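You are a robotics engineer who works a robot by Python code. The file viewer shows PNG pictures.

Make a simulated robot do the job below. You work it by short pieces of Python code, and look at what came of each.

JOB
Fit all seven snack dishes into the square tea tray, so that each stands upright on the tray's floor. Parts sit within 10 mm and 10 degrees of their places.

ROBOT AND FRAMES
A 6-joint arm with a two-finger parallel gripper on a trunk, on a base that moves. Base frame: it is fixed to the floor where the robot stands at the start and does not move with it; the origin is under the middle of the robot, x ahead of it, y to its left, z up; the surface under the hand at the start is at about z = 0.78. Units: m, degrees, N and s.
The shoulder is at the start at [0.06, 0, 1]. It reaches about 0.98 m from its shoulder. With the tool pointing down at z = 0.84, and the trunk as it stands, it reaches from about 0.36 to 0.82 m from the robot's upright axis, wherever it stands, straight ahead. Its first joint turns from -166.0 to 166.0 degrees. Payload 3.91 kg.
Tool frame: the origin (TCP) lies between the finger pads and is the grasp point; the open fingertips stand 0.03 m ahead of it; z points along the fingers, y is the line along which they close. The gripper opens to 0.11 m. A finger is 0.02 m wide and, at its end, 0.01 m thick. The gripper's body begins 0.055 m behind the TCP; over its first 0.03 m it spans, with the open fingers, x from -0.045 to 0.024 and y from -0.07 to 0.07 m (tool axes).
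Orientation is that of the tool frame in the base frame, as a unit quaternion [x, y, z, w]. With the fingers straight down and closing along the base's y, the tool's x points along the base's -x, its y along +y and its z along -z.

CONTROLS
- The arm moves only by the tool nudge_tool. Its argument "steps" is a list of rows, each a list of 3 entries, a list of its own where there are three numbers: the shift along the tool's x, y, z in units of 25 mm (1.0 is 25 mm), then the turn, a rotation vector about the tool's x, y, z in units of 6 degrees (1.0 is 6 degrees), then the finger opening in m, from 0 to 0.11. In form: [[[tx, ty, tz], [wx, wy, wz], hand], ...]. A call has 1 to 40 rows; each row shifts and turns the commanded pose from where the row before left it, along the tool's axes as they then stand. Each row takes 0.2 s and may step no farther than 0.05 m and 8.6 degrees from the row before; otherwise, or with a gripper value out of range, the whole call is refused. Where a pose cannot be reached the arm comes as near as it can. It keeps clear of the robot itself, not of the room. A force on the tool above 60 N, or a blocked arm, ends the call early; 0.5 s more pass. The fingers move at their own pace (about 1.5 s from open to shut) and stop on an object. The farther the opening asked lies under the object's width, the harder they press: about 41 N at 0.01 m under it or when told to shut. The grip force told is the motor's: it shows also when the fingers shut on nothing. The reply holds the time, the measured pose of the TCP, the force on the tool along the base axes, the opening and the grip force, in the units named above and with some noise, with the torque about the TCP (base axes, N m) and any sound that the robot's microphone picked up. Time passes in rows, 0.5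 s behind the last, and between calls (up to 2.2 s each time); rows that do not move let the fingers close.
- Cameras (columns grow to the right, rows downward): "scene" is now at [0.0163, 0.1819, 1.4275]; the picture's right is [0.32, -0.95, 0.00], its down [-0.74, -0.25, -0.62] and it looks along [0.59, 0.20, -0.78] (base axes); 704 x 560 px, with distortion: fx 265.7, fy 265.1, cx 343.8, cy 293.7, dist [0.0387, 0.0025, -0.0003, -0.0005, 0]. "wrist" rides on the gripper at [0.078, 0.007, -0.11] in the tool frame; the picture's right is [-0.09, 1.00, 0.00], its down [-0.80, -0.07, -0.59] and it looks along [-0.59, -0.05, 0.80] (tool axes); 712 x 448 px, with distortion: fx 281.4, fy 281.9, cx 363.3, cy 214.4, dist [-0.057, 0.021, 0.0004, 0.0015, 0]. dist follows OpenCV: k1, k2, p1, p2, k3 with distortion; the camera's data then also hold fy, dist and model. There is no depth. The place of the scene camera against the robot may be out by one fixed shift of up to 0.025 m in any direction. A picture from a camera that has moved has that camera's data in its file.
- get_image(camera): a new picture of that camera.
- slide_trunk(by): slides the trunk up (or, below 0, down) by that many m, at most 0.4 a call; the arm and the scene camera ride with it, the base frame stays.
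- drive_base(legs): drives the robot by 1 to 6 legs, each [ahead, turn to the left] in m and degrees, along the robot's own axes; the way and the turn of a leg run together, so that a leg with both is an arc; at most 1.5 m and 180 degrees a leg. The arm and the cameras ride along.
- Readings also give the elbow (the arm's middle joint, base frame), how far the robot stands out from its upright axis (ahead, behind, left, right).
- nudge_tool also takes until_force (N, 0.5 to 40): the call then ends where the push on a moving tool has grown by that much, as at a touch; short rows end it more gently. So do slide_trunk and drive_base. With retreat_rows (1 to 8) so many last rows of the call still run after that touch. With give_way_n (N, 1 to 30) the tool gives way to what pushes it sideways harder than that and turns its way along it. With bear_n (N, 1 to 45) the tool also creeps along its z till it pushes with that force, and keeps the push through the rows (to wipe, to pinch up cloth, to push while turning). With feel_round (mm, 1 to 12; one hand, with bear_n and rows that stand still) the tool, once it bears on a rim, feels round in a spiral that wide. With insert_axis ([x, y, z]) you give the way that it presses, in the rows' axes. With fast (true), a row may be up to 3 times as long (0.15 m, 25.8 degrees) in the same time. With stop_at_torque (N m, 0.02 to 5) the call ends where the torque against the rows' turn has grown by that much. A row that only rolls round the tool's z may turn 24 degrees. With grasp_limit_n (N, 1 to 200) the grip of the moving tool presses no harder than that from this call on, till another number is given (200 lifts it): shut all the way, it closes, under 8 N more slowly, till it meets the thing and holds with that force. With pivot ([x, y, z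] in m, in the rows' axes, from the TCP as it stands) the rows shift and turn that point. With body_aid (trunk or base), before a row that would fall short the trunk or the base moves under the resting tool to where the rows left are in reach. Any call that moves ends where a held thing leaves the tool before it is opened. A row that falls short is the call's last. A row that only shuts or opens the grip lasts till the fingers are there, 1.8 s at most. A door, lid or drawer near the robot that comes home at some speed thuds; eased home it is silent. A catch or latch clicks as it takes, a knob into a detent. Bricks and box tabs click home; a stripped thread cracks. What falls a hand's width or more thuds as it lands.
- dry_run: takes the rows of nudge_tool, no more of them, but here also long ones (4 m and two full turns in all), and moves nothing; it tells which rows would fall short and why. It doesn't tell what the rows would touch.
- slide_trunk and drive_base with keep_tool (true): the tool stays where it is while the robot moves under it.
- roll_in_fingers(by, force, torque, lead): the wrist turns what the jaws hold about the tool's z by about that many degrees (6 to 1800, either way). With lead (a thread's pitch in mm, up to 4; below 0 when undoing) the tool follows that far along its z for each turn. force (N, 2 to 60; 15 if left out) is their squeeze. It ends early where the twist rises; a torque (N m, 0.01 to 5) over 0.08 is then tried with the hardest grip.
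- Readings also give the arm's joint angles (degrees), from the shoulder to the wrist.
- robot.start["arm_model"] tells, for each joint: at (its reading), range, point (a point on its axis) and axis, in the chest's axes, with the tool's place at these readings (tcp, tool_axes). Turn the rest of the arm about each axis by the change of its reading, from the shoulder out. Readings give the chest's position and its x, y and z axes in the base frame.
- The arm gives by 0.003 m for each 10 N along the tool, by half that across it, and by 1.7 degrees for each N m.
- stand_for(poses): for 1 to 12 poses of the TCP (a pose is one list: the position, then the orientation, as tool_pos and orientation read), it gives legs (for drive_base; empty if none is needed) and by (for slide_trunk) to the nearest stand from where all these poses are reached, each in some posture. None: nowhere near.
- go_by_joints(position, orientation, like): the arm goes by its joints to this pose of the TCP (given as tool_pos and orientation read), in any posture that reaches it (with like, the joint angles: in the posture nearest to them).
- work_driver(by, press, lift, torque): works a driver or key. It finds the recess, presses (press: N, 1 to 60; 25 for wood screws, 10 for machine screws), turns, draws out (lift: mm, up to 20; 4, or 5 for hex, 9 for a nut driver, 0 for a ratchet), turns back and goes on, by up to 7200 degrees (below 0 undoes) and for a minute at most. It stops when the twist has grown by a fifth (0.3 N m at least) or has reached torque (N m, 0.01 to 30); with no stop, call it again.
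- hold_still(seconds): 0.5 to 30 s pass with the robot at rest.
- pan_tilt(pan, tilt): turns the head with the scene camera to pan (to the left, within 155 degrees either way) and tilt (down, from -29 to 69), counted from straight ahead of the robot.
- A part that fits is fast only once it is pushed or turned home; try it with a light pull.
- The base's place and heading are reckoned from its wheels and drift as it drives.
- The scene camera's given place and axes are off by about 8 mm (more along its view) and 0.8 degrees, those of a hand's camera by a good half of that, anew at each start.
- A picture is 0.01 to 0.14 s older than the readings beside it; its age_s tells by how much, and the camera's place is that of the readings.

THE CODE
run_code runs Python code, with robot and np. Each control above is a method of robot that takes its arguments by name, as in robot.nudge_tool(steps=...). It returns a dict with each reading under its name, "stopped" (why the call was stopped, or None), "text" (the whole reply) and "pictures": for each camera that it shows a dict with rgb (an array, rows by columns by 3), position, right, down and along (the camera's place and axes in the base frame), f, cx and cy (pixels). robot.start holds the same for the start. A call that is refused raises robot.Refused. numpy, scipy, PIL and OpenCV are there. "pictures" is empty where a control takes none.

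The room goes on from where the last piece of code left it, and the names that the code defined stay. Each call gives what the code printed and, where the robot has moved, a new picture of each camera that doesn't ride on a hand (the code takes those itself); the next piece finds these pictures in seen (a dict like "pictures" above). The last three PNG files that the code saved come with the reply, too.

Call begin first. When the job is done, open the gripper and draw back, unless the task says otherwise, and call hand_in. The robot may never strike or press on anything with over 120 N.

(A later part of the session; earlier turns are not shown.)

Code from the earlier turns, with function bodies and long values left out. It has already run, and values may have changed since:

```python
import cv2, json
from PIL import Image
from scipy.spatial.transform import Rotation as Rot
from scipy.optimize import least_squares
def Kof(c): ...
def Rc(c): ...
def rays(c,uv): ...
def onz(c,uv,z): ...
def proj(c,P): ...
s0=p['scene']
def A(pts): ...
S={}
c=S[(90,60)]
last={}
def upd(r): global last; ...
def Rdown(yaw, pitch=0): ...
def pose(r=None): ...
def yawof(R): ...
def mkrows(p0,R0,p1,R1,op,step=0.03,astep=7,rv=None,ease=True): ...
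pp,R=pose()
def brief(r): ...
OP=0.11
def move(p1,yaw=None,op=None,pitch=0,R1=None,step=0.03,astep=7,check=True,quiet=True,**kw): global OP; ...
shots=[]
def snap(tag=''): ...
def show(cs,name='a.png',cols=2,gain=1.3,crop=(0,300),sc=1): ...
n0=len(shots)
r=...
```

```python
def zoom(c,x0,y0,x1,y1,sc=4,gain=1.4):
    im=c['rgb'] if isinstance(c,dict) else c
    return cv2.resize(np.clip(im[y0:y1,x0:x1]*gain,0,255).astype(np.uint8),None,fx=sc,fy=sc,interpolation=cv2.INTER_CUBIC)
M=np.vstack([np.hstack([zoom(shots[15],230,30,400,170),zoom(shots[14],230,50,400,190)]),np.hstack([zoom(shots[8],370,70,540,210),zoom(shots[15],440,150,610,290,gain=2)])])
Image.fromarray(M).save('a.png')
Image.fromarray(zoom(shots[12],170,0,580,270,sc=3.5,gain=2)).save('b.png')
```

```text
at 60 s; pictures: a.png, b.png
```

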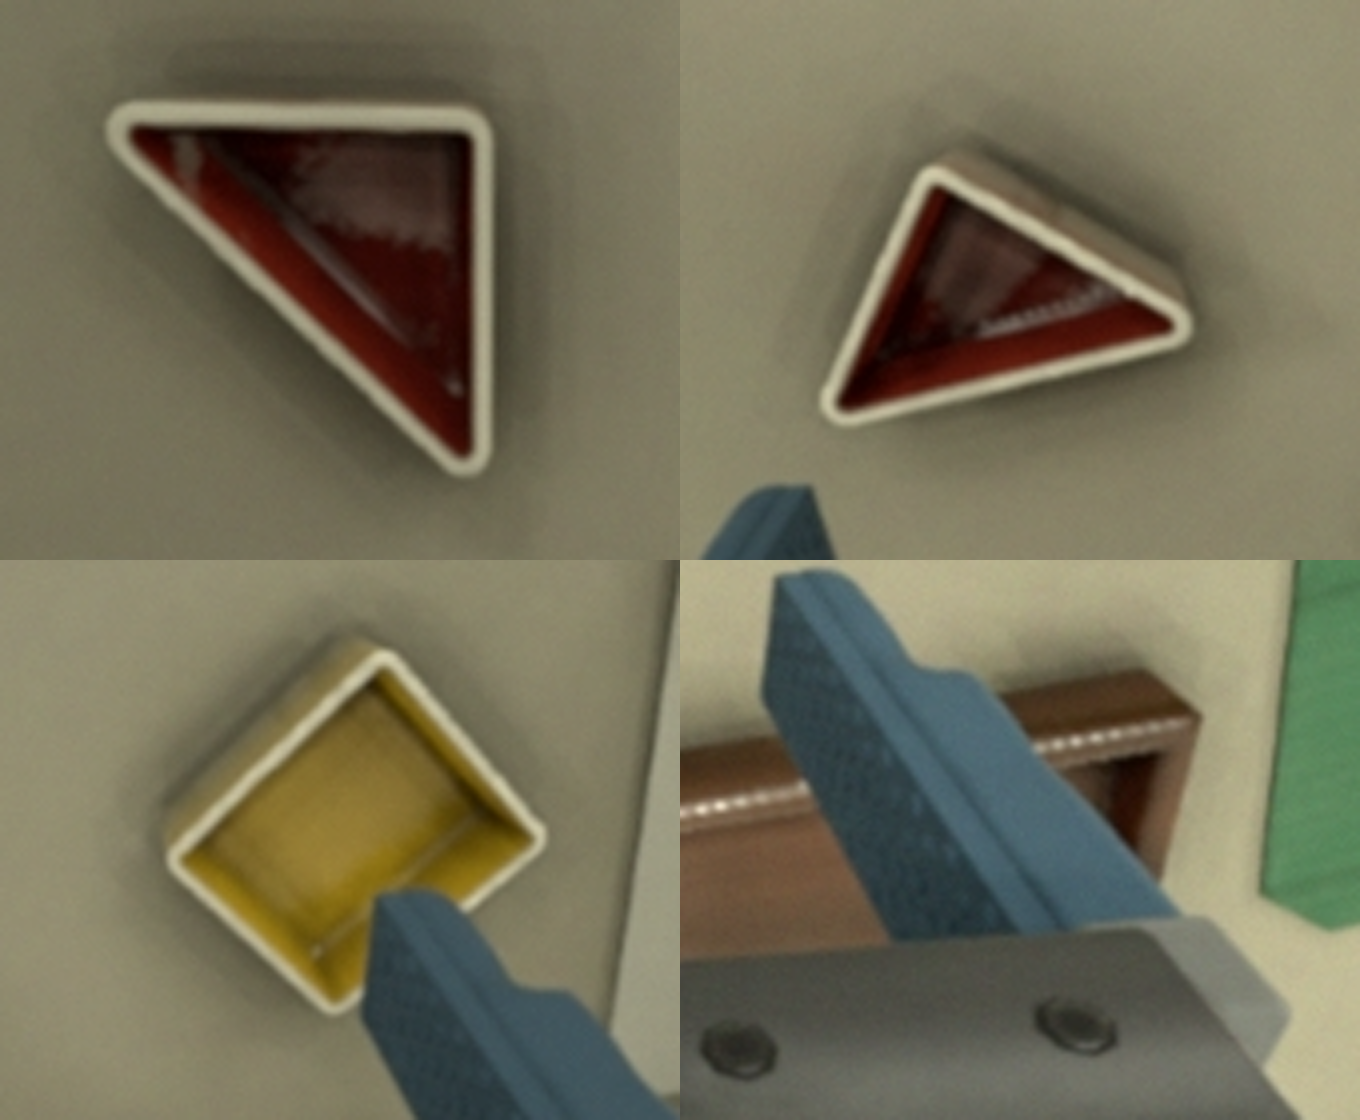

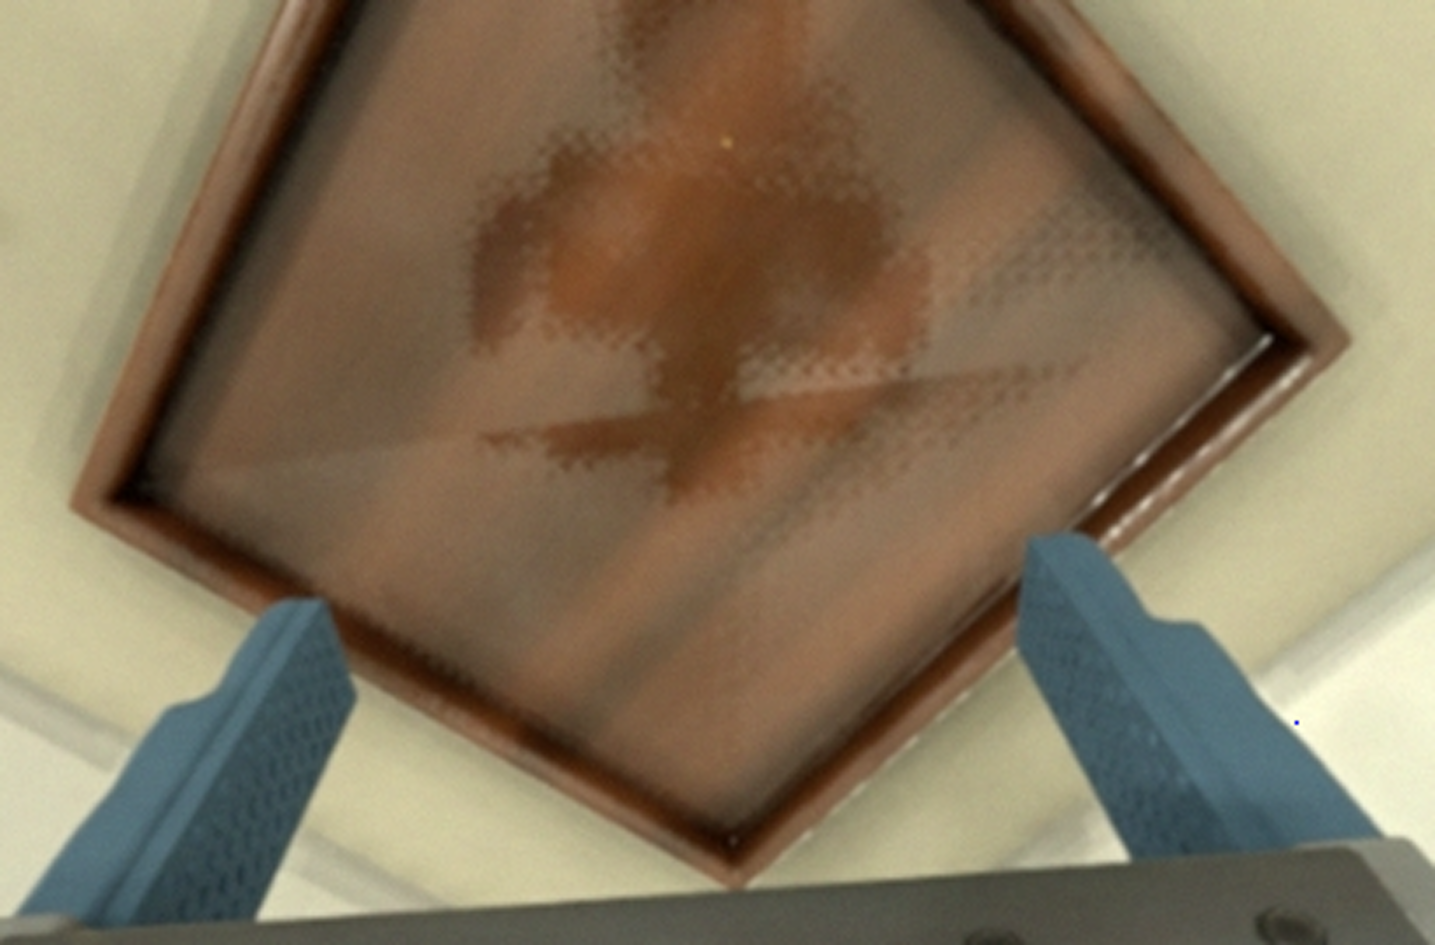

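```python
from scipy.ndimage import map_coordinates, gaussian_filter1d
DEL=np.zeros(6)
def cc(c,d=None):
    d=DEL if d is None else d
    R=Rc(c); U,_,Vt=np.linalg.svd(R); R=U@Vt
    o=dict(c); o['position']=np.array(c['position'])+R@d[:3]
    Rn=R@Rot.from_rotvec(d[3:]).as_matrix()
    o['right'],o['down'],o['along']=Rn.T
    return o
def chan(c):
    if 'mn' not in c:
        im=c['rgb'].astype(np.float32); c['mn']=im.min(2)*0.5+0.5*im[...,2]*(im[...,2]<=im[...,0]+8)+0.5*im.min(2)*(im[...,2]>im[...,0]+8)
    return c['mn']
def gripmask_ok(c,uv):
    # False where the gripper's bar hides the view
    return (uv[:,0]>6)&(uv[:,0]<705)&(uv[:,1]>5)&((uv[:,1]<262-(uv[:,0]-170)*0.06-4)|(uv[:,0]<135)|(uv[:,0]>605))&(uv[:,1]<290)
def ridge_obs(c,V,srch=4,rad=0.0019,ds=0.003,minc=12,edges=None,margin=0.007):
    k=cc(c); I=chan(c); out=[]
    n=len(V)
    for i in (range(n) if edges is None else edges):
        a,b=V[i],V[(i+1)%n]; L=np.linalg.norm(b-a)
        ts=np.arange(margin,L-margin,ds)/L
        if len(ts)==0: continue
        P=a+ts[:,None]*(b-a)
        q=(P-k['position'])@Rc(k)
        good=(q[:,2]>0.03)&(np.abs(q[:,0]/q[:,2])<1.5)&(np.abs(q[:,1]/q[:,2])<1.0)
        P=P[good]
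        if len(P)==0: continue
        uv=proj(k,P); e=(b-a)/L; t=proj(k,P+e*1e-4)-uv; t/=np.linalg.norm(t,axis=1)[:,None]
        nr=np.c_[-t[:,1],t[:,0]]
        side=np.cross(e,P-k['position']); side/=np.linalg.norm(side,axis=1)[:,None]
        hw=np.abs(((proj(k,P+side*rad)-uv)*nr).sum(1))
        ok=gripmask_ok(c,uv)
        for j in np.where(ok)[0]:
            h=hw[j]; s=np.arange(-(srch+h+4),srch+h+4,0.25)
            pr=0
            for o in(-1,0,1):
                xy=uv[j]+o*t[j]+s[:,None]*nr[j]
                pr=pr+map_coordinates(I,[xy[:,1],xy[:,0]],order=1,mode='nearest')/3
            g=gaussian_filter1d(pr,2.5,order=1)*4
            cs=s[np.abs(s)<=srch]
            g1=np.interp(cs-h,s,g); g2=-np.interp(cs+h,s,g)
            sc=np.sqrt(np.clip(g1,0,None)*np.clip(g2,0,None))
            m=np.argmax(sc)
            if sc[m]<minc*0.8: continue
            c0=cs[m]
            def pk(sg,x0):
                idx=np.where(np.abs(s-x0)<=1.5)[0]; ii=idx[np.argmax(sg[idx])]
                if ii in(idx[0],idx[-1]): return None
                y0,y1,y2=sg[ii-1:ii+2]; return s[ii]+0.25*0.5*(y0-y2)/(y0-2*y1+y2)
            e1=pk(g,c0-h); e2=pk(-g,c0+h)
            if e1 is None or e2 is None: continue
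            out.append((i,*(uv[j]+nr[j]*(e1+e2)/2),(e2-e1)/2/h*rad))
    return np.array(out).reshape(-1,4)
def nrm(c,uv):
    return np.c_[cv2.undistortPointsIter(np.array(uv,float).reshape(-1,1,2),Kof(c),np.array(c['dist'],float),None,None,(3,50,1e-9)).reshape(-1,2),np.ones(len(uv))]
def lineres(k,V,ei,nn):
    R=Rc(k); Q=(V-k['position'])@R
    N=np.cross(Q,np.roll(Q,-1,0)); N/=np.linalg.norm(N[:,:2],axis=1)[:,None]
    return (N[ei]*nn).sum(1)*k['f']
# hand-picked corners for a first guess
clk={'blueA':{0:[(371,17),(481,116),(293,146)],1:[(372,38),(505,155),(279,186)],2:[(443,70),(409,209),(268,51)],4:[(422,38),(461,183),(271,113)],3:[(416,149),(290,198),None],5:[(295,64),None,(367,196)],6:[(296,127),None,(437,165)]},
 'blueB':{8:[(332,204),(319,84),None],9:[(425,183),(351,49),(316,235)],10:[(326,195),(439,132),(236,85)]},
 'yellow':{8:[(466,94),(504,139),(453,181),(414,145)],7:[(668,41),None,(669,125),(623,116)]},
 'red2':{15:[(350,60),(259,61),(347,146)],14:[(294,94),(269,152),(356,131)],13:[(196,179),(161,218),(143,176)]}}
clk['red2'][13]=[(143,176),(161,218),(196,179)]
del clk['yellow'][7]
def tri(obs):
    Aa=np.zeros((3,3));b=np.zeros(3)
    for c,uv in obs:
        d=rays(c,[uv])[0]; d/=np.linalg.norm(d); M=np.eye(3)-np.outer(d,d); Aa+=M; b+=M@c['position']
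    return np.linalg.solve(Aa,b)
names=['blueA','blueB','red2']
X0=np.array([[tri([(shots[s],u[i]) for s,u in clk[n].items() if u[i] is not None]) for i in range(3)] for n in names])
def f(x):
    X=x[6:].reshape(3,3,3); r=[]
    for a,n in enumerate(names):
        for s,u in clk[n].items():
            k=cc(shots[s],x[:6])
            for i in range(3):
                if u[i] is not None: r+=list(proj(k,X[a,i])[0]-u[i])
    return np.r_[r,x[:3]/0.005,x[3:6]/0.01]
s=least_squares(f,np.r_[np.zeros(6),X0.ravel()],loss='soft_l1')
print(s.x[:6],np.std(s.fun)); print(s.x[6:].reshape(-1,3))
DEL=s.x[:6].copy()
POL={n:s.x[6:].reshape(3,3,3)[a].copy() for a,n in enumerate(names)}
zr=np.mean([POL[n][:,2] for n in names])
POL['yellow']=onz(cc(shots[8]),clk['yellow'][8],zr)
```

```text
[0.     0.0024 0.0009 0.0106 0.0027 0.0002] 1.042929150268694
[[ 0.4058  0.3717  0.8069]
 [ 0.492   0.4689  0.807 ]
 [ 0.5048  0.2865  0.8049]
 [ 0.7825  0.3764  0.8057]
 [ 0.6513  0.3846  0.8047]
 [ 0.7746  0.245   0.8016]
 [ 0.4581 -0.0827  0.8047]
 [ 0.4524 -0.1421  0.8031]
 [ 0.5163 -0.0906  0.8041]]
at 60 s; pictures: none, as the robot has not moved
```

```python
def collect(POLs,cs,srch):
    O=[]
    for n,V in POLs.items():
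        for si,c in enumerate(cs):
            o=ridge_obs(c,V,srch=srch)
            if len(o)>=6: O.append((n,si,o[:,0].astype(int),nrm(c,o[:,1:3]),o))
    return O
def ba(POLs,cs,O,fitdel=True,pershot=True):
    ns=list(POLs); idx={};x0=list(DEL)
    for n in ns:
        V=POLs[n]; idx[n]=len(x0); x0+=list(V[:,:2].ravel())+[V[:,2].mean()]
    i0=len(x0); x0+=[0]*(6*len(cs)*pershot)
    def unp(x):
        return {n:np.c_[x[idx[n]:idx[n]+2*len(POLs[n])].reshape(-1,2),np.full(len(POLs[n]),x[idx[n]+2*len(POLs[n])])] for n in ns}
    def f(x):
        P=unp(x); d=x[:6] if fitdel else DEL
        ks=[cc(c,d+(x[i0+6*i:i0+6*i+6] if pershot else 0)) for i,c in enumerate(cs)]
        r=[lineres(ks[si],P[n],ei,nn)/0.3 for n,si,ei,nn,o in O]
        r.append((x[:3]-(0 if fitdel else DEL[:3]))/0.005); r.append((x[3:6]-(0 if fitdel else DEL[3:]))/0.01)
        if pershot: r.append((x[i0:].reshape(-1,6)/([0.00015]*3+[0.0004]*3)).ravel())
        return np.concatenate(r)
    s=least_squares(f,np.array(x0),loss='soft_l1',x_scale=0.001,max_nfev=25)
    return s,unp(s.x),i0
import time
t=time.time()
for srch in(6,3):
    O=collect(POL,shots,srch)
    s,POL,i0=ba(POL,shots,O,pershot=False); DEL=s.x[:6].copy()
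    print(DEL,np.median(np.abs(s.fun))*0.3,len(s.fun),time.time()-t)
def desc(n,V):
    E=np.roll(V,-1,0)-V
    print(n,'z %.4f'%V[0,2],'verts',V[:,:2].ravel(),'len',np.linalg.norm(E,axis=1),'dir',np.round(np.degrees(np.arctan2(E[:,1],E[:,0])),2))
for n,V in POL.items(): desc(n,V)
for n,si,ei,nn,o in O:
    r=lineres(cc(shots[si]),POL[n],ei,nn)
    print(n,si,len(r),[ '%.2f'%np.median(r[ei==e]) if (ei==e).any() else '-' for e in range(len(POL[n]))],'rad %.4f'%np.median(o[:,3]))
```

```text
[ 0.002   0.0103 -0.008   0.0138 -0.0044  0.0047] 0.3249891518075843 2152 6.56818962097168
[ 0.0019  0.0268 -0.0309  0.0125 -0.0042  0.0051] 0.35707809820081376 2293 9.474496603012085
blueA z 0.8473 verts [0.4039 0.3723 0.4951 0.4746 0.5067 0.281 ] len [0.137  0.1939 0.1375] dir [ 48.27 -86.58 138.4 ]
blueB z 0.8463 verts [0.7833 0.3771 0.646  0.3873 0.7736 0.2397] len [0.1376 0.1951 0.1377] dir [175.75 -49.16  85.97]
red2 z 0.8466 verts [ 0.4574 -0.0806  0.4497 -0.1444  0.5223 -0.0891] len [0.0643 0.0913 0.0655] dir [-96.84  37.31 172.54]
yellow z 0.8445 verts [0.6729 0.5208 0.7231 0.5675 0.77   0.5181 0.7197 0.4697] len [0.0686 0.0681 0.0698 0.0693] dir [  42.91  -46.55 -136.1   132.49]
blueA 0 143 ['1.17', '0.00', '-0.24'] rad 0.0018
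blueA 1 136 ['0.13', '0.19', '0.03'] rad 0.0017
blueA 2 143 ['-0.11', '-0.34', '0.02'] rad 0.0018
blueA 3 134 ['0.70', '0.16', '-0.68'] rad 0.0018
blueA 4 142 ['-0.47', '-0.31', '1.26'] rad 0.0018
blueA 5 124 ['-0.06', '1.12', '-1.12'] rad 0.0018
blueA 6 115 ['-1.50', '-0.03', '0.88'] rad 0.0017
blueA 7 21 ['-', '-1.21', '0.97'] rad 0.0018
blueA 10 36 ['-0.08', '-0.03', '-'] rad 0.0015
blueB 2 82 ['-', '-0.31', '0.36'] rad 0.0017
blueB 3 15 ['-0.48', '-0.15', '-'] rad 0.0016
blueB 5 70 ['-1.32', '2.27', '-1.98'] rad 0.0017
blueB 7 102 ['0.28', '-0.59', '-0.07'] rad 0.0019
blueB 8 124 ['0.84', '-1.58', '0.74'] rad 0.0019
blueB 9 145 ['0.22', '0.13', '-0.27'] rad 0.0018
blueB 10 145 ['-0.90', '0.66', '0.12'] rad 0.0018
blueB 11 87 ['-0.06', '0.02', '-0.18'] rad 0.0017
red2 7 59 ['-0.16', '-0.12', '0.00'] rad 0.0019
red2 12 24 ['-', '1.18', '-0.80'] rad 0.0016
red2 13 60 ['0.06', '-0.75', '0.49'] rad 0.0017
red2 14 60 ['-0.81', '1.11', '-1.02'] rad 0.0016
red2 15 60 ['0.48', '-0.80', '0.39'] rad 0.0016
yellow 3 54 ['0.20', '0.43', '-0.60', '-0.06'] rad 0.0015
yellow 5 10 ['-', '-', '-0.81', '-1.83'] rad 0.0015
yellow 7 60 ['-0.35', '-1.23', '-0.37', '1.52'] rad 0.0016
yellow 8 65 ['-0.04', '-0.11', '-0.20', '0.41'] rad 0.0017
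yellow 9 42 ['-', '0.08', '0.97', '-0.11'] rad 0.0017
yellow 10 29 ['0.04', '-', '0.33', '-1.69'] rad 0.0019
at 60 s; pictures: none, as the robot has not moved
```

```python
c=shots[0]; RTC=c['tR'].T@Rc(c); print('cam in tool',RTC, c['tR'].T@(c['position']-c['tp']))
RTC=np.mean([c['tR'].T@Rc(c) for c in shots],0); U,_,Vt=np.linalg.svd(RTC); RTC=U@Vt
PTC=np.mean([c['tR'].T@(c['position']-c['tp']) for c in shots],0); print(PTC,np.std([c['tR'].T@(c['position']-c['tp']) for c in shots],0))
zc=RTC[2]  # tool z in cam coords
dz=DEL[:3]@zc; DEL[:3]-=dz*zc
for n in POL: POL[n][:,2]+=dz
print(DEL,POL['blueA'][0])
def ba(POLs,cs,O,fitdel=True,sp=0.0003,sr=0.001,intr=False,samez=True,gz=0.0001):
    ns=list(POLs); idx={};x0=list(DEL)+[0]*5
    for n in ns:
        V=POLs[n]; idx[n]=len(x0); x0+=list(V[:,:2].ravel())+[V[:,2].mean()]
    i0=len(x0); x0+=[0]*(6*len(cs))
    def unp(x):
        return {n:np.c_[x[idx[n]:idx[n]+2*len(POLs[n])].reshape(-1,2),np.full(len(POLs[n]),x[idx[n]+2*len(POLs[n])])] for n in ns}
    def f(x):
        P=unp(x); d=x[:6] if fitdel else DEL
        ks=[]
        for i,c in enumerate(cs):
            k=cc(c,d); e=x[i0+6*i:i0+6*i+6]
            Re=Rot.from_rotvec(e[3:]).as_matrix(); piv=c['tp']+[0,0,0.2]
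            k['position']=piv+Re@(k['position']-piv)+e[:3]; k['right'],k['down'],k['along']=(Re@Rc(k)).T
            ks.append(k)
        def adj(nn):
            if not intr: return nn
            r2=(nn[:,:2]**2).sum(1)[:,None]
            return np.c_[nn[:,:2]*(1+x[6]+x[9]*r2)*[1,1+x[10]]+x[7:9],nn[:,2]]
        r=[lineres(ks[si],P[n],ei,adj(nn))/0.5 for n,si,ei,nn,o in O]
        nres=sum(map(len,r))
        r.append((x[:3]-(0 if fitdel else DEL[:3]))/0.005); r.append((x[3:6]-(0 if fitdel else DEL[3:]))/0.01)
        r.append([(x[:3]-DEL[:3])@zc/gz]); r.append(x[6:11]/0.02)
        r.append((x[i0:].reshape(-1,6)/([sp]*3+[sr]*3)).ravel())
        if samez: r.append([(P[n][0,2]-P[ns[0]][0,2])/0.0001 for n in ns])
        r=np.concatenate(r); r[:nres]=np.sign(r[:nres])*np.sqrt(2*(np.sqrt(1+r[:nres]**2)-1))
        return r
    s=least_squares(f,np.array(x0),x_scale=0.001,max_nfev=12)
    return s,unp(s.x),i0
O=collect(POL,shots,4)
for intr in(False,True):
    s,P2,i0=ba(POL,shots,O,intr=intr)
    print('intr',intr,s.x[:11],'cost',s.cost,np.median(np.abs(s.fun))*0.5)
    for n,V in P2.items(): desc(n,V)
    print(np.round(s.x[i0:].reshape(-1,6)*1000,2))
```

```text
cam in tool [[-0.0906 -0.8015 -0.5911]
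 [ 0.9958 -0.0734 -0.0531]
 [-0.0009 -0.5934  0.8048]] [ 0.0773  0.0057 -0.1087]
[ 0.0782  0.007  -0.1103] [0.001  0.0009 0.0008]
[ 0.0019  0.0026  0.0019  0.0125 -0.0042  0.0051] [0.4039 0.3723 0.8066]
intr False [ 0.0015  0.0004  0.0003  0.0013 -0.0027  0.0049 -0.      0.      0.     -0.      0.    ] cost 103.15487764301447 0.06155021294633143
blueA z 0.8069 verts [0.404  0.3723 0.4953 0.4754 0.507  0.281 ] len [0.1378 0.1948 0.1377] dir [ 48.48 -86.55 138.45]
blueB z 0.8068 verts [0.7839 0.3771 0.6462 0.3873 0.7739 0.2396] len [0.1381 0.1953 0.1379] dir [175.76 -49.15  85.86]
red2 z 0.8069 verts [ 0.4575 -0.0815  0.4498 -0.1456  0.5219 -0.0892] len [0.0645 0.0915 0.0648] dir [-96.85  38.03 173.22]
yellow z 0.8069 verts [0.6712 0.5194 0.7213 0.5663 0.7682 0.5166 0.7184 0.4693] len [0.0686 0.0683 0.0686 0.0688] dir [  43.12  -46.7  -136.5   133.27]
[[-0.28  0.35  0.71  1.4   0.91  0.51]
 [ 0.18  0.13  0.05  0.25 -0.62  0.83]
 [ 0.06  0.17 -0.73  0.2   0.01 -0.32]
 [ 0.09  0.32  0.3   1.29 -0.56  0.32]
 [-0.05 -0.35 -0.06 -0.84  0.19 -0.93]
 [ 0.54  0.42  0.28  1.38 -1.71  0.23]
 [ 0.19 -0.43 -0.28 -1.69 -0.79  0.09]
 [-0.5  -0.06 -0.66  0.43  1.24  0.18]
 [-0.65 -0.33  0.19 -0.95  2.54 -0.35]
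 [ 0.23 -0.02 -0.29 -0.41 -0.8   0.06]
 [ 0.05  0.24  0.16  0.99 -0.91 -0.66]
 [ 0.02  0.02 -0.03 -0.06 -0.02 -0.43]
 [-0.28  0.03  0.13  0.02  1.28 -0.41]
 [ 0.15 -0.18 -0.05 -0.61 -0.77  0.73]
 [-0.24  0.08 -0.06  0.34  0.83 -0.2 ]
 [ 0.5  -0.38  0.35 -1.39 -1.55  0.29]]
intr True [ 0.0013  0.0031  0.0023  0.0051 -0.0031  0.0051  0.002   0.0013 -0.0081 -0.0006  0.009 ] cost 92.62454061631418 0.05855500564276408
blueA z 0.8055 verts [0.4039 0.3723 0.4953 0.4754 0.507  0.281 ] len [0.1378 0.1948 0.1377] dir [ 48.46 -86.56 138.46]
blueB z 0.8055 verts [0.7836 0.377  0.646  0.3872 0.7737 0.2397] len [0.138  0.1951 0.1377] dir [175.75 -49.13  85.87]
red2 z 0.8055 verts [ 0.4577 -0.0813  0.45   -0.1454  0.5221 -0.089 ] len [0.0645 0.0915 0.0649] dir [-96.83  38.04 173.21]
yellow z 0.8055 verts [0.671  0.5191 0.721  0.5659 0.7679 0.5162 0.7182 0.4691] len [0.0685 0.0683 0.0685 0.0687] dir [  43.13  -46.72 -136.54  133.3 ]
[[-0.15  0.31  0.79  1.26  0.42  0.45]
 [-0.11  0.15 -0.09  0.29  0.39  0.84]
 [-0.04  0.15 -0.71 -0.02 -0.11 -0.56]
 [ 0.12  0.29  0.26  1.15 -0.56 -0.09]
 [-0.1  -0.36 -0.07 -0.94  0.36 -0.89]
 [ 0.45  0.43  0.28  1.44 -1.71  0.59]
 [ 0.18 -0.4  -0.3  -1.58 -0.72  0.09]
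 [-0.21 -0.28 -0.39 -0.34  0.46  0.37]
 [-0.52 -0.43  0.18 -1.42  2.04 -0.37]
 [ 0.12 -0.03 -0.44 -0.67 -0.32  0.02]
 [ 0.15  0.3   0.19  1.04 -0.58 -0.34]
 [ 0.11  0.09  0.07  0.48 -0.42 -0.48]
 [-0.26  0.09  0.09  0.24  1.13 -0.5 ]
 [ 0.13 -0.24  0.01 -0.91 -0.52  0.8 ]
 [-0.2   0.18 -0.09  0.71  0.69 -0.22]
 [ 0.33 -0.26  0.25 -0.95 -1.02  0.22]]
at 60 s; pictures: none, as the robot has not moved
```

```python
s,P2,i0=ba(POL,shots,O,intr=False); E=s.x[i0:].reshape(-1,6)
for c,e in zip(shots,E):
    dp=c['position']-(c['tp']+c['tR']@PTC); dr=Rot.from_matrix(Rc(c)@(c['tR']@RTC).T).as_rotvec()
    ge=e[:3]+np.cross(e[3:],[0,0,0.807-c['tp'][2]-0.2])
    print(np.round(dp*1000,2),np.round(dr*1000,1),' ground err',np.round(ge*1000,2),np.round(e[5]*1000,2))
for i in range(4):
    r=robot.hold_still(seconds=0.5); g=robot.get_image(camera='wrist'); c=g['pictures']['wrist']
    print(r['tool_pos'],r['orientation'],c['position'],c['along'],c['age_s'],list(g.keys()) if i==0 else '')
```

```text
[ 0.92 -1.31 -1.59] [ 1.3  1.5 -2.5]  ground err [-0.6   0.85  0.71] 0.51
[-0.98  0.19  0.41] [ 0.3  0.1 -3.4]  ground err [0.36 0.2  0.05] 0.83
[-0.81  1.11  0.48] [-1.   0.2 -0.4]  ground err [ 0.05  0.23 -0.73] -0.32
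[ 0.61  0.32 -0.11] [-0.4  2.2  1.5]  ground err [0.27 0.74 0.3 ] 0.32
[ 0.85  0.95 -1.24] [ 0.3  1.5 -0.4]  ground err [-0.12 -0.62 -0.06] -0.93
[-1.19  0.24 -1.01] [-1.   1.7 -0.4]  ground err [1.09 0.87 0.28] 0.23
[-0.78  1.52  0.5 ] [ 1.6  2.1 -0.5]  ground err [ 0.44 -0.98 -0.28] 0.09
[-0.08  0.93  0.02] [-1.1 -3.   0.6]  ground err [-0.99  0.11 -0.66] 0.18
[2.26 1.46 0.25] [-0.2 -0.4 -1. ]  ground err [-1.58 -0.68  0.19] -0.35
[0.25 0.45 1.11] [ 0.5  2.3 -0.1]  ground err [ 0.49 -0.15 -0.29] 0.06
[1.59 0.93 0.24] [-0.2  0.1  0.1]  ground err [0.36 0.58 0.16] -0.66
[-1.06  0.24  0.57] [-1.1 -3.   2.4]  ground err [ 0.03 -0.   -0.03] -0.43
[ 0.75  0.57 -0.21] [ 1.7 -0.6  1.9]  ground err [-0.69  0.04  0.13] -0.41
[-1.21  0.51  0.84] [-0.2 -1.6  2.8]  ground err [ 0.42 -0.4  -0.05] 0.73
[0.16 0.48 0.7 ] [-1.9  1.9  1.1]  ground err [-0.51  0.19 -0.06] -0.2
[-1.28  0.02 -0.93] [ 1.4  0.6 -1.9]  ground err [ 0.95 -0.79  0.35] 0.29
[0.511, -0.0783, 0.8993] [-0.002, 1.0, -0.001, -0.001] [ 0.4317 -0.0714  1.0089] [ 0.5904 -0.0521 -0.8054] 0.025 ['stopped', 'text', 'taken', 'pictures']
[0.511, -0.0783, 0.8994] [-0.002, 1.0, -0.001, -0.001] [ 0.4317 -0.0714  1.0089] [ 0.5904 -0.0521 -0.8054] 0.037 
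[0.511, -0.0783, 0.8993] [-0.002, 1.0, -0.001, -0.001] [ 0.4317 -0.0714  1.0089] [ 0.5904 -0.0521 -0.8054] 0.048 
[0.511, -0.0783, 0.8993] [-0.002, 1.0, -0.001, -0.001] [ 0.4317 -0.0714  1.0089] [ 0.5905 -0.0521 -0.8054] 0.026
at 62 s; pictures: scene
```

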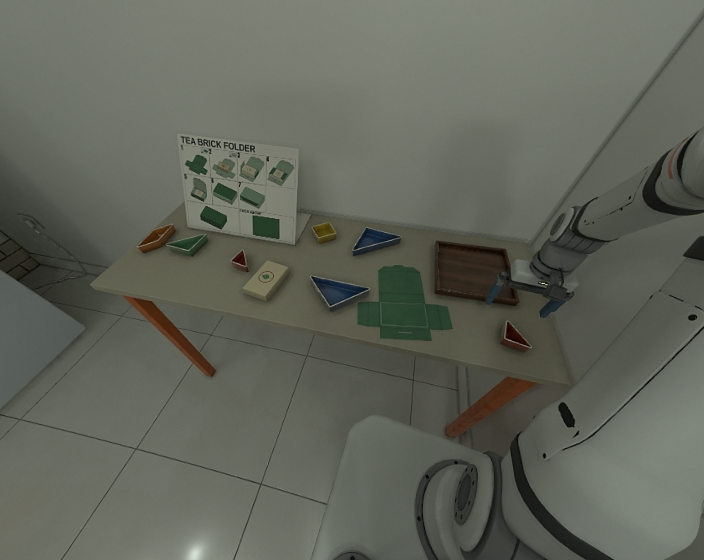

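```python
DEL=s.x[:6].copy(); POL=P2; print(DEL)
def rect(c,z,cx,cy,half=0.14,res=0.0004,ang=0,gain=1.6):
    n=int(2*half/res); g=(np.arange(n)-(n-1)/2)*res
    a,b=np.meshgrid(-g,-g,indexing='ij')   # up = +u (ahead), left = +v
    ca,sa=np.cos(np.radians(ang)),np.sin(np.radians(ang))
    P=np.c_[(cx+ca*a-sa*b).ravel(),(cy+sa*a+ca*b).ravel(),np.full(n*n,z)]
    k=cc(c); uv=proj(k,P).astype(np.float32); q=(P-k['position'])@Rc(k)
    uv[(q[:,2]<0.01)|(np.hypot(q[:,0],q[:,1])>1.9*q[:,2])]=-10
    im=cv2.remap(c['rgb'],uv[:,0].reshape(n,n),uv[:,1].reshape(n,n),cv2.INTER_CUBIC)
    return np.clip(im*gain,0,255).astype(np.uint8)
def edge_obs(c,a,b,inward,fn,srch=5,ds=0.004,ming=4,margin=0.006):
    # strongest rise of fn going outward across the projected segment a-b
    k=cc(c); I=fn(c); L=np.linalg.norm(b-a); ts=np.arange(margin,L-margin,ds)/L; P=a+ts[:,None]*(b-a)
    q=(P-k['position'])@Rc(k); P=P[(q[:,2]>0.03)&(np.abs(q[:,0]/q[:,2])<1.5)&(np.abs(q[:,1]/q[:,2])<1.0)]
    if not len(P): return np.zeros((0,2))
    uv=proj(k,P); t=proj(k,P+(b-a)*1e-3)-uv; t/=np.linalg.norm(t,axis=1)[:,None]; nr=np.c_[-t[:,1],t[:,0]]
    sg=np.sign(((proj(k,P-np.array(inward)*1e-3)-uv)*nr).sum(1)); nr*=sg[:,None]
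    out=[]; s=np.arange(-srch-3,srch+3,0.25)
    for j in np.where(gripmask_ok(c,uv))[0]:
        pr=0;col=0
        for o in(-1,0,1):
            xy=uv[j]+o*t[j]+s[:,None]*nr[j]; pr=pr+map_coordinates(I,[xy[:,1],xy[:,0]],order=1,mode='nearest')/3
        px=c['rgb'][np.clip(xy[:,1].round().astype(int),0,447),np.clip(xy[:,0].round().astype(int),0,711)].astype(int)
        if (px[:,2]>px[:,0]+6).any(): continue
        g=gaussian_filter1d(pr,2.5,order=1)*4; idx=np.where(np.abs(s)<=srch)[0]; ii=idx[np.argmax(g[idx])]
        if ii in(idx[0],idx[-1]) or g[ii]<ming: continue
        y0,y1,y2=g[ii-1:ii+2]; out.append(uv[j]+nr[j]*(s[ii]+0.125*(y0-y2)/(y0-2*y1+y2)))
    return np.array(out).reshape(-1,2)
def fG(c):
    if 'G' not in c: c['G']=c['rgb'][...,1].astype(np.float32)
    return c['G']
def sq(cx,cy,ang,h,z):
    ca,sa=np.cos(np.radians(ang)),np.sin(np.radians(ang))
    return np.array([[cx+ca*a*h-sa*b*h,cy+sa*a*h+ca*b*h,z] for a,b in[(1,-1),(1,1),(-1,1),(-1,-1)]])
print(tri([(cc(shots[12]),(555,97.5)),(cc(shots[11]),(456,155)),(cc(shots[8]),(155,217))]))
print(tri([(cc(shots[12]),(380,254)),(cc(shots[11]),(266,177)),(cc(shots[8]),(10,250))]))
print(tri([(cc(shots[12]),(190,144)),(cc(shots[13]),(280,204)),(cc(shots[15]),(322,231))]))
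print(tri([(cc(shots[15]),(569,189)),(cc(shots[0]),(165,206))]))
```

```text
[ 0.0015  0.0004  0.0003  0.0013 -0.0027  0.0049]
[0.8021 0.1308 0.7877]
[ 0.8246 -0.0942  0.8015]
[ 0.6023 -0.1259  0.7989]
[0.5749 0.1039 0.7924]
at 62 s; pictures: none, as the robot has not moved
```

```python
def tray_collect(T,cs,srch):
    cx,cy,ang,h,zt,zb=T; O=[]
    for si,c in enumerate(cs):
        k=cc(c)
        for i in range(4):
            Vt=sq(cx,cy,ang,h,zt); m=(Vt[i]+Vt[(i+1)%4])/2; inw=np.r_[[cx,cy]-m[:2],0]/h
            dd=(k['position']-m)@inw
            if abs(dd)<0.015: continue
            top=dd>0
            V=Vt if top else sq(cx,cy,ang,h,zb)
            uv=edge_obs(c,V[i],V[(i+1)%4],inw,fG,srch=srch)
            if len(uv)>=6: O.append((si,i,top,nrm(c,uv)))
    return O
def tray_fit(T,cs,free=(0,1,2,3,4,5),srchs=(7,4,2.5),verbose=True):
    T=np.array(T,float); free=list(free)
    for srch in srchs:
        O=tray_collect(T,cs,srch); ks=[cc(c) for c in cs]
        def res(x):
            t=T.copy(); t[free]=x
            return [lineres(ks[si],sq(*t[:4],t[4] if top else t[5]),np.full(len(nn),i),nn) for si,i,top,nn in O]
        s=least_squares(lambda x:np.concatenate(res(x)),T[free],loss='soft_l1',f_scale=0.7,x_scale=np.array([.001,.001,.1,.001,.001,.001])[free])
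        T[free]=s.x
    if verbose:
        print('tray',T)
        print([(si,i,int(top),len(nn),round(float(np.median(r)),1)) for (si,i,top,nn),r in zip(O,res(s.x))])
    return T
TR=tray_fit([0.701,0.004,8,0.114,0.799,0.78],shots)
ims=[rect(shots[i],TR[4],TR[0],TR[1],ang=TR[2],gain=2) for i in(11,12,13,14)]
show(ims,gain=1)
```

```text
tray [0.7001 0.0015 7.5008 0.113  0.8031 0.7764]
[(0, 1, 0, 10, -0.7), (0, 2, 0, 41, -0.3), (0, 3, 1, 23, -1.1), (1, 1, 0, 6, -0.0), (1, 2, 0, 47, -0.4), (4, 0, 1, 23, -0.6), (4, 1, 0, 53, 1.0), (4, 2, 0, 8, -1.7), (6, 1, 0, 36, 1.2), (7, 1, 0, 41, -1.9), (8, 0, 1, 54, 0.4), (8, 1, 0, 50, 0.2), (9, 1, 0, 29, -0.2), (9, 2, 1, 54, 1.1), (9, 3, 1, 8, 0.2), (11, 0, 1, 52, -0.4), (11, 1, 1, 34, -0.9), (11, 3, 1, 39, 1.3), (12, 0, 1, 41, -0.4), (12, 1, 1, 24, 0.4), (12, 2, 1, 30, -0.1), (12, 3, 1, 42, -0.3), (13, 0, 1, 22, -0.1), (13, 2, 1, 33, 0.3), (13, 3, 1, 50, -0.1), (14, 0, 1, 29, 0.2), (14, 2, 0, 37, -1.7), (14, 3, 1, 13, 0.6), (15, 1, 1, 10, -1.4), (15, 2, 0, 41, -0.4)]
at 62 s; pictures: a.png
```

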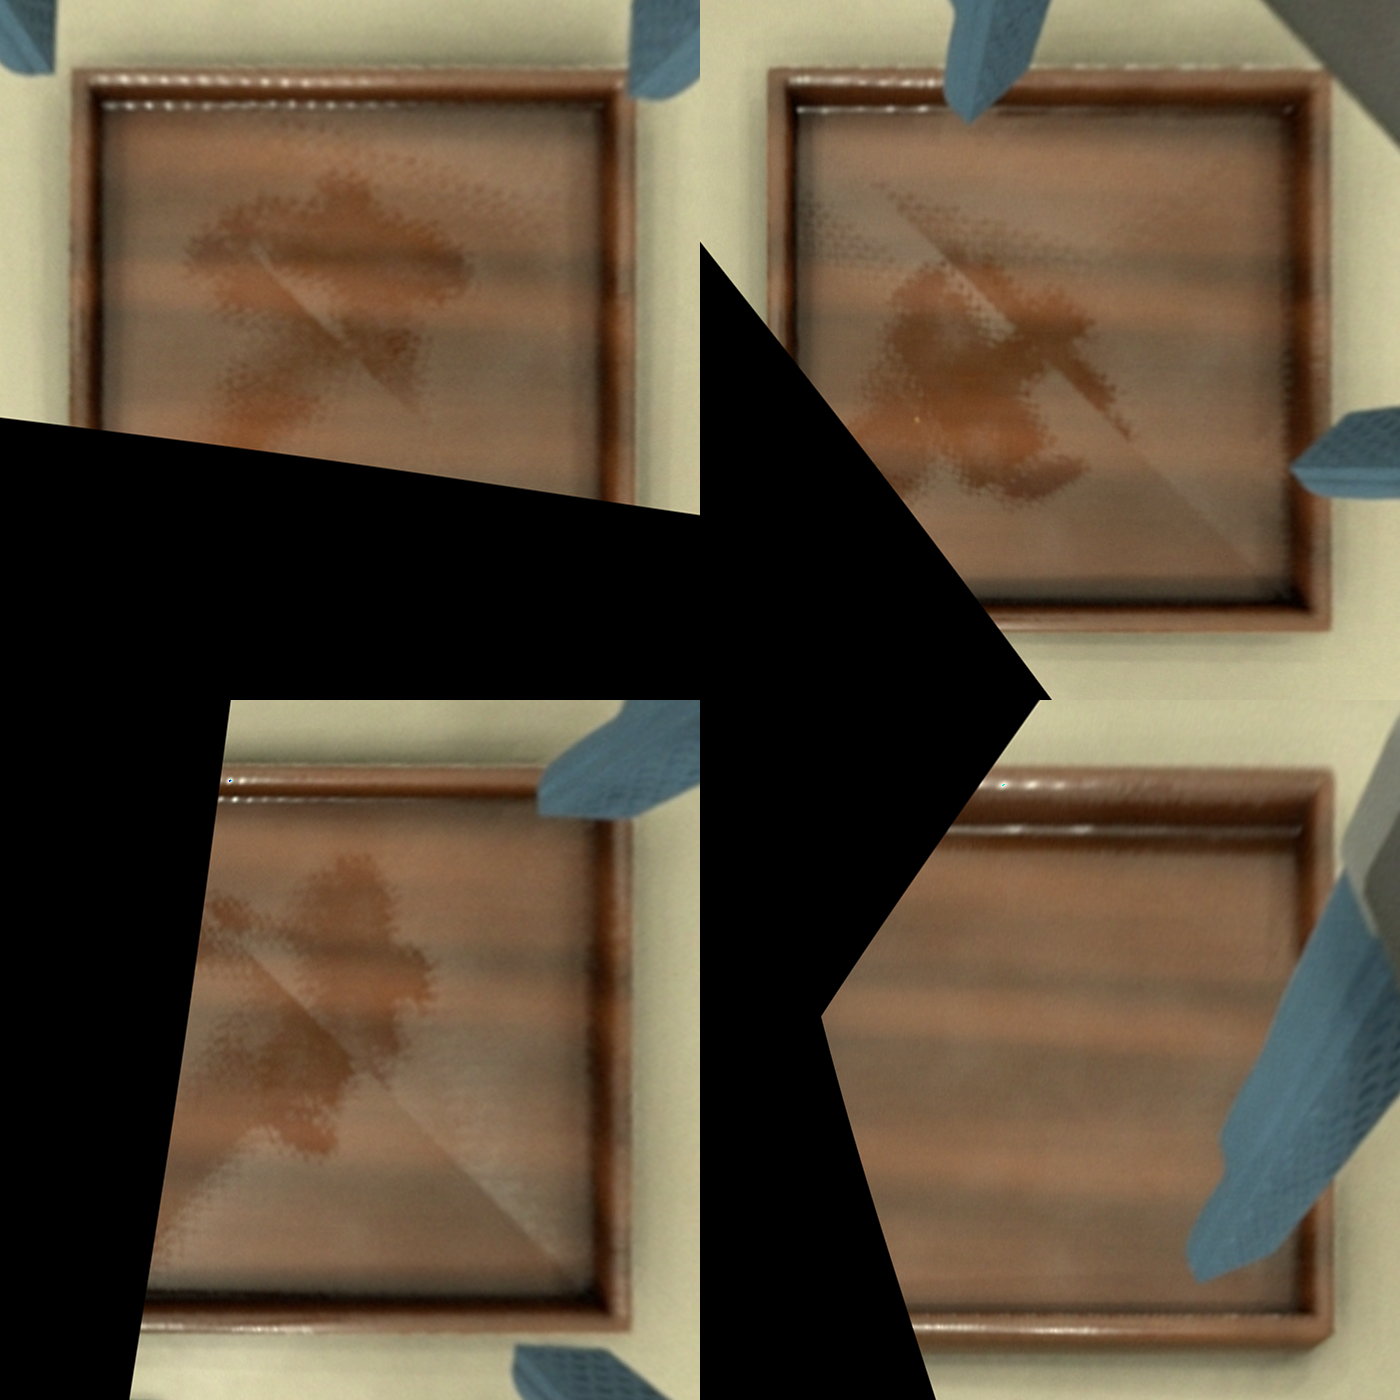

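```python
print('front edge',onz(cc(shots[5]),[(221,20),(215,170)],0.777), onz(cc(shots[2]),[(513,5),(620,245)],0.777),onz(cc(shots[14]),[(215,10),(212,185)],0.777))
print('back/right edge',onz(cc(shots[13]),[(585,10),(540,180),(330,238)],0.777))
print('card',onz(cc(shots[8]),[(548,40),(524,195),(700,8)],0.777))
Wp=np.vstack([POL['blueA'][[2,0,1]],POL['blueB'][[1,0,2]],POL['red2'][[2,1,0]],POL['yellow'][[1,2,3,0]],sq(*TR[:5])[[1,0,3,2]]])
ip=A([(868,533),(749,584),(688,493),(815,412),(857,349),(963,374),(1281,625),(1349,703),(1270,675),(693,345),(745,332),(765,358),(712,373),(1066,386),(1273,409),(1313,565),(1063,535)])
s=least_squares(lambda d:np.r_[(proj(cc(s0,d),Wp)-ip).ravel(),d[:3]/0.02,d[3:]/0.02],np.zeros(6)); DS=s.x; print(DS,np.std(s.fun))
k0=cc(s0,DS)
TA=5.8
def uv_(P): 
    P=np.atleast_2d(P); a=np.radians(TA); return np.c_[P[:,0]*np.cos(a)+P[:,1]*np.sin(a),-P[:,0]*np.sin(a)+P[:,1]*np.cos(a)]
def xy_(u,v): a=np.radians(TA); return np.array([u*np.cos(a)-v*np.sin(a),u*np.sin(a)+v*np.cos(a)])
G={}
for n,pts,z in [('orange',[(168,405),(215,357),(275,339),(228,385)],.807),('green',[(256,400),(376,368),(325,416)],.807),('red1',[(449,448),(487,415),(497,463)],.807),
 ('table',[(28,519),(1465,808),(1345,400)],.777),('card',[(320,347),(643,397),(690,308)],.777),('brick',[(487,532),(562,447),(625,465),(556,553)],.80)]:
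    G[n]=onz(k0,A(pts),z); print(n,G[n][:,:2].ravel(),'uv',uv_(G[n]).ravel())
print('wall foot uv',uv_(onz(k0,[(458,366),(460,410),(463,445)],0.0)),uv_(onz(cc(S[(155,55)],DS),[(200,445),(215,510)],0.0)))
print('card top',tri([(cc(s0,DS),(297.5,146)),(cc(S[(0,69)],DS),(840-704,0))]))
# top view
res=0.001; us=np.arange(0.95,0.3,-res); vs=np.arange(1.2,-0.35,-res); U,Vv=np.meshgrid(us,vs,indexing='ij')
XY=xy_(U.ravel(),Vv.ravel()).T; uv=proj(k0,np.c_[XY,np.full(len(XY),0.777)]).astype(np.float32)
im=cv2.remap(s0['rgb'],uv[:,0].reshape(U.shape),uv[:,1].reshape(U.shape),cv2.INTER_CUBIC); im=np.clip(im*1.7,0,255).astype(np.uint8)
for v_ in np.arange(-0.3,1.2,0.1): x=int((1.2-v_)/res); cv2.line(im,(x,0),(x,650),(255,255,255),1); cv2.putText(im,'%.1f'%v_,(x+2,640),0,0.5,(255,0,0),1)
for u_ in np.arange(0.4,0.95,0.1): y=int((0.95-u_)/res); cv2.line(im,(0,y),(1550,y),(255,255,255),1); cv2.putText(im,'%.1f'%u_,(2,y-2),0,0.5,(255,0,0),1)
Image.fromarray(im).save('a.png')
```

```text
front edge [[0.3376 0.3712 0.777 ]
 [0.3522 0.2339 0.777 ]] [[0.3368 0.3708 0.777 ]
 [0.3031 0.7041 0.777 ]] [[ 0.382  -0.0564  0.777 ]
 [ 0.401  -0.2201  0.777 ]]
back/right edge [[ 0.8934  0.0603  0.777 ]
 [ 0.9141 -0.1079  0.777 ]
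 [ 0.653  -0.1982  0.777 ]]
card [[0.6388 0.6023 0.777 ]
 [0.8143 0.6213 0.777 ]
 [0.6271 0.7279 0.777 ]]
[-0.0137  0.0185  0.0036 -0.0051  0.0006 -0.0015] 0.8961229801227604
orange [0.4263 1.0633 0.5103 1.0782 0.5614 1.0387 0.4751 1.0286] uv [0.5316 1.0147 0.6167 1.0211 0.6635 0.9767 0.5766 0.9753]
green [0.4648 0.9822 0.5561 0.8948 0.4681 0.8949] uv [0.5616 0.9302 0.6437 0.834  0.5561 0.843 ]
red1 [0.4696 0.7401 0.5284 0.7308 0.4668 0.6801] uv [0.542  0.6889 0.5995 0.6736 0.5331 0.6295]
table [ 0.2652  1.0994  0.4055 -0.2351  0.9047 -0.186 ] uv [ 0.3749  1.0669  0.3797 -0.2749  0.8813 -0.2765]
card [0.5948 1.0189 0.6437 0.6003 0.8271 0.6186] uv [0.6947 0.9536 0.7011 0.5322 0.8854 0.5318]
brick [0.3851 0.6432 0.5166 0.6328 0.5143 0.5561 0.3836 0.5656] uv [0.4481 0.601  0.5779 0.5774 0.5679 0.5013 0.4388 0.524 ]
wall foot uv [[ 0.756  -0.2899]
 [ 0.5206 -0.2903]
 [ 0.3668 -0.296 ]] [[-0.5902 -0.2988]
 [-0.3285 -0.3005]]
card top [0.7222 0.5763 1.0735]
at 62 s; pictures: a.png
```

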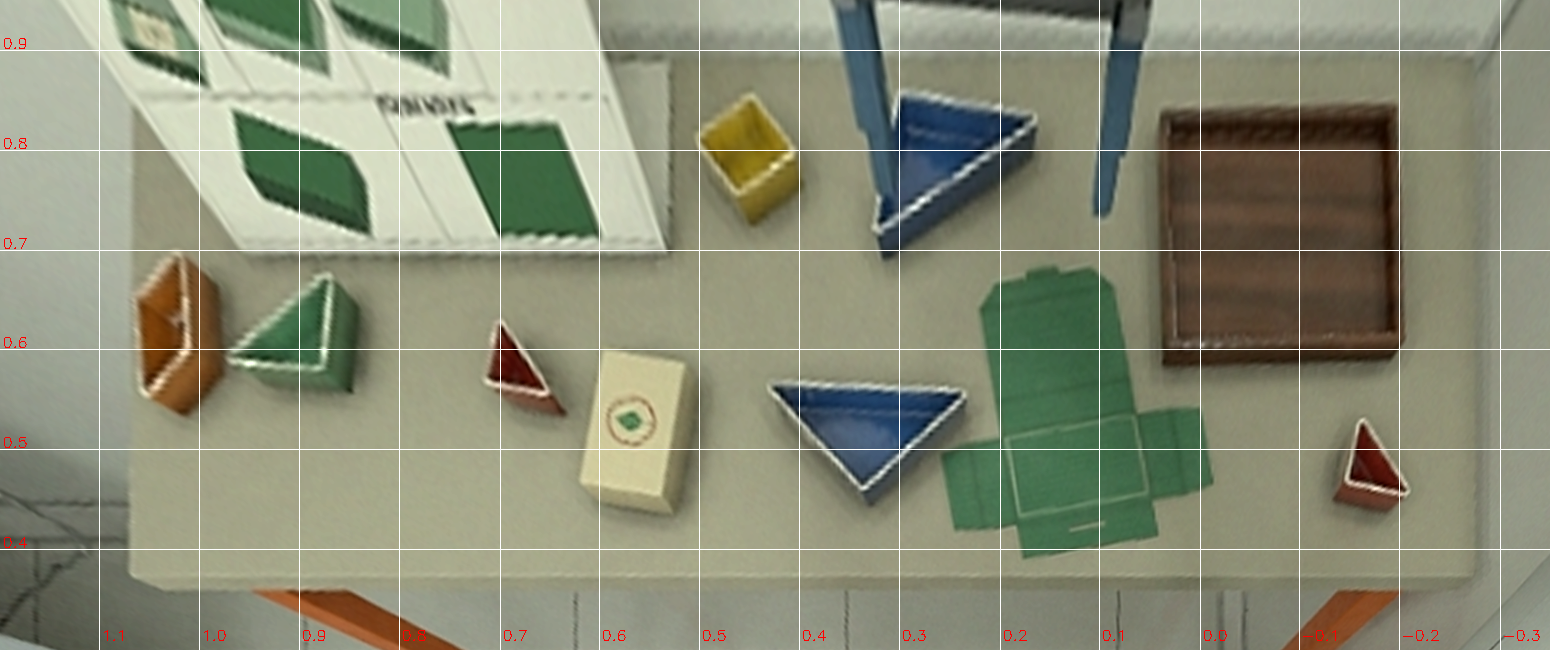

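```python
tg=[([0.48,0.36,0.96],0),([0.47,0.36,0.90],0),([0.48,0.37,0.93],60),([0.46,0.37,0.93],120),([0.48,0.36,0.93],30),([0.47,0.35,0.93],-60),([0.46,0.35,0.93],-110),([0.55,0.25,1.0],-30),
([0.68,0.42,0.97],0),([0.70,0.36,0.93],-30),([0.70,0.33,0.95],60),([0.74,0.02,0.98],5),([0.70,0.0,0.93],-40),([0.70,-0.02,0.96],-85),([0.52,-0.08,0.93],-60),([0.51,-0.08,0.90],0)]
cp=np.array([0.4165,0.2406,1.0833]); cR=Rdown(0); mp,mR=pose(robot.start); out=[]
for (P,y),c,e in zip(tg,shots,E):
    cp=cp+cR@mR.T@(np.array(P)-mp); cR=cR@mR.T@Rdown(y)
    mp,mR=c['tp'],c['tR']
    Rt=Rc(c)@RTC.T; pt=c['position']-Rt@PTC
    Re=Rot.from_rotvec(e[3:]).as_matrix(); piv=c['tp']+[0,0,0.2]
    out.append(np.r_[mp-cp,Rot.from_matrix(mR@cR.T).as_rotvec(),pt-cp,Rot.from_matrix(Rt@cR.T).as_rotvec(),mp-P,piv+Re@(pt-piv)+e[:3]-cp]*1000)
out=np.array(out); print(np.round(out,1)); print(out.mean(0)); print(out.std(0))
```

```text
[[-0.2 -0.1  0.3  0.   0.   4.   0.5 -1.4 -1.4  1.3  1.5  1.5  0.2 -0.8  1.4  0.  -0.8 -0.7]
 [-0.1 -0.  -1.7  0.   0.   6.  -1.1 -0.1 -1.3  0.3  0.   2.6  0.1  0.1 -2.  -0.8  0.1 -1.2]
 [ 0.7 -0.9 -1.   1.7  1.  -1.2 -0.1  0.1 -0.6  0.8  1.2 -1.5  0.9 -0.9  0.7 -0.1  0.3 -1.3]
 [-1.1 -0.5 -1.7 -1.   0.3 -1.2 -0.8 -0.3 -1.7 -1.4  2.5  0.3 -1.8  0.3 -0.7 -0.6  0.3 -1.4]
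 [-0.9 -0.8  0.1 -1.5  2.2  3.5 -0.2  0.2 -1.2 -1.2  3.7  3.1  0.2 -0.2  1.8 -0.3 -0.3 -1.3]
 [-0.2 -1.  -0.8  1.2  2.9  5.2 -1.6 -0.9 -1.8  0.3  4.6  4.8  0.7 -0.2 -1.  -0.7 -0.2 -1.6]
 [-0.9 -0.7 -0.9 -3.2  2.3  1.6 -1.9  1.  -0.4 -1.6  4.4  1.2 -0.7  0.3 -0.1 -1.6  0.2 -0.7]
 [ 0.7 -1.  -0.6 -2.2  6.1 -0.6  1.  -0.1 -0.3 -3.3  3.2  0.   1.3 -0.6  0.2  0.3 -0.1 -1. ]
 [-1.7 -0.  -1.5 -0.2  4.1  3.4  0.6  1.3 -1.3 -0.4  3.7  2.5 -2.4  1.1  0.2 -0.6  0.8 -1.1]
 [-1.  -0.6 -1.9 -1.2  0.3  5.  -1.  -0.1 -1.  -0.7  2.6  5.   0.7 -0.7 -0.3 -0.6 -0.2 -1.3]
 [-1.3 -1.3 -1.7  2.2  2.3 -3.9  0.2 -0.4 -1.5  2.1  2.3 -3.7 -0.5 -0.7  0.2  0.5  0.  -1.3]
 [-0.7 -0.8 -0.8  2.3  0.3 -3.1 -1.4 -0.4  0.   1.2 -2.7 -0.7  1.8  0.8  1.7 -1.4 -0.4 -0. ]
 [-1.2 -1.2 -0.4 -2.1 -0.2  3.5 -0.3 -0.3 -0.7 -0.4 -0.8  5.3 -0.5 -0.7  0.4 -0.9 -0.3 -0.6]
 [ 0.   0.2 -0.3 -3.7  3.9 -3.2 -0.8  0.6  0.6 -3.9  2.4 -0.3  1.2  1.3  0.1 -0.5  0.3  0.5]
 [-1.7 -2.   0.8 -0.5 -2.5 -4.9 -1.7 -1.7  1.5 -2.4 -0.6 -3.8 -1.4 -2.6  0.1 -2.1 -1.5  1.5]
 [-0.6 -0.3  0.1 -2.5 -0.5 -0.9 -2.  -0.2 -0.9 -1.1  0.1 -2.8  1.   1.7 -0.6 -1.2 -0.9 -0.5]]
[-0.6435 -0.6836 -0.7515 -0.6565  1.3993  0.8355 -0.6693 -0.1742 -0.7501 -0.6668  1.7593  0.8346  0.05   -0.1125  0.1312 -0.6599 -0.1698 -0.751 ]
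[0.7255 0.5464 0.7938 1.8092 2.097  3.4888 0.9089 0.7501 0.8591 1.6043 2.0104 2.8522 1.15   1.0167 0.9538 0.6535 0.5488 0.7877]
at 62 s; pictures: none, as the robot has not moved
```

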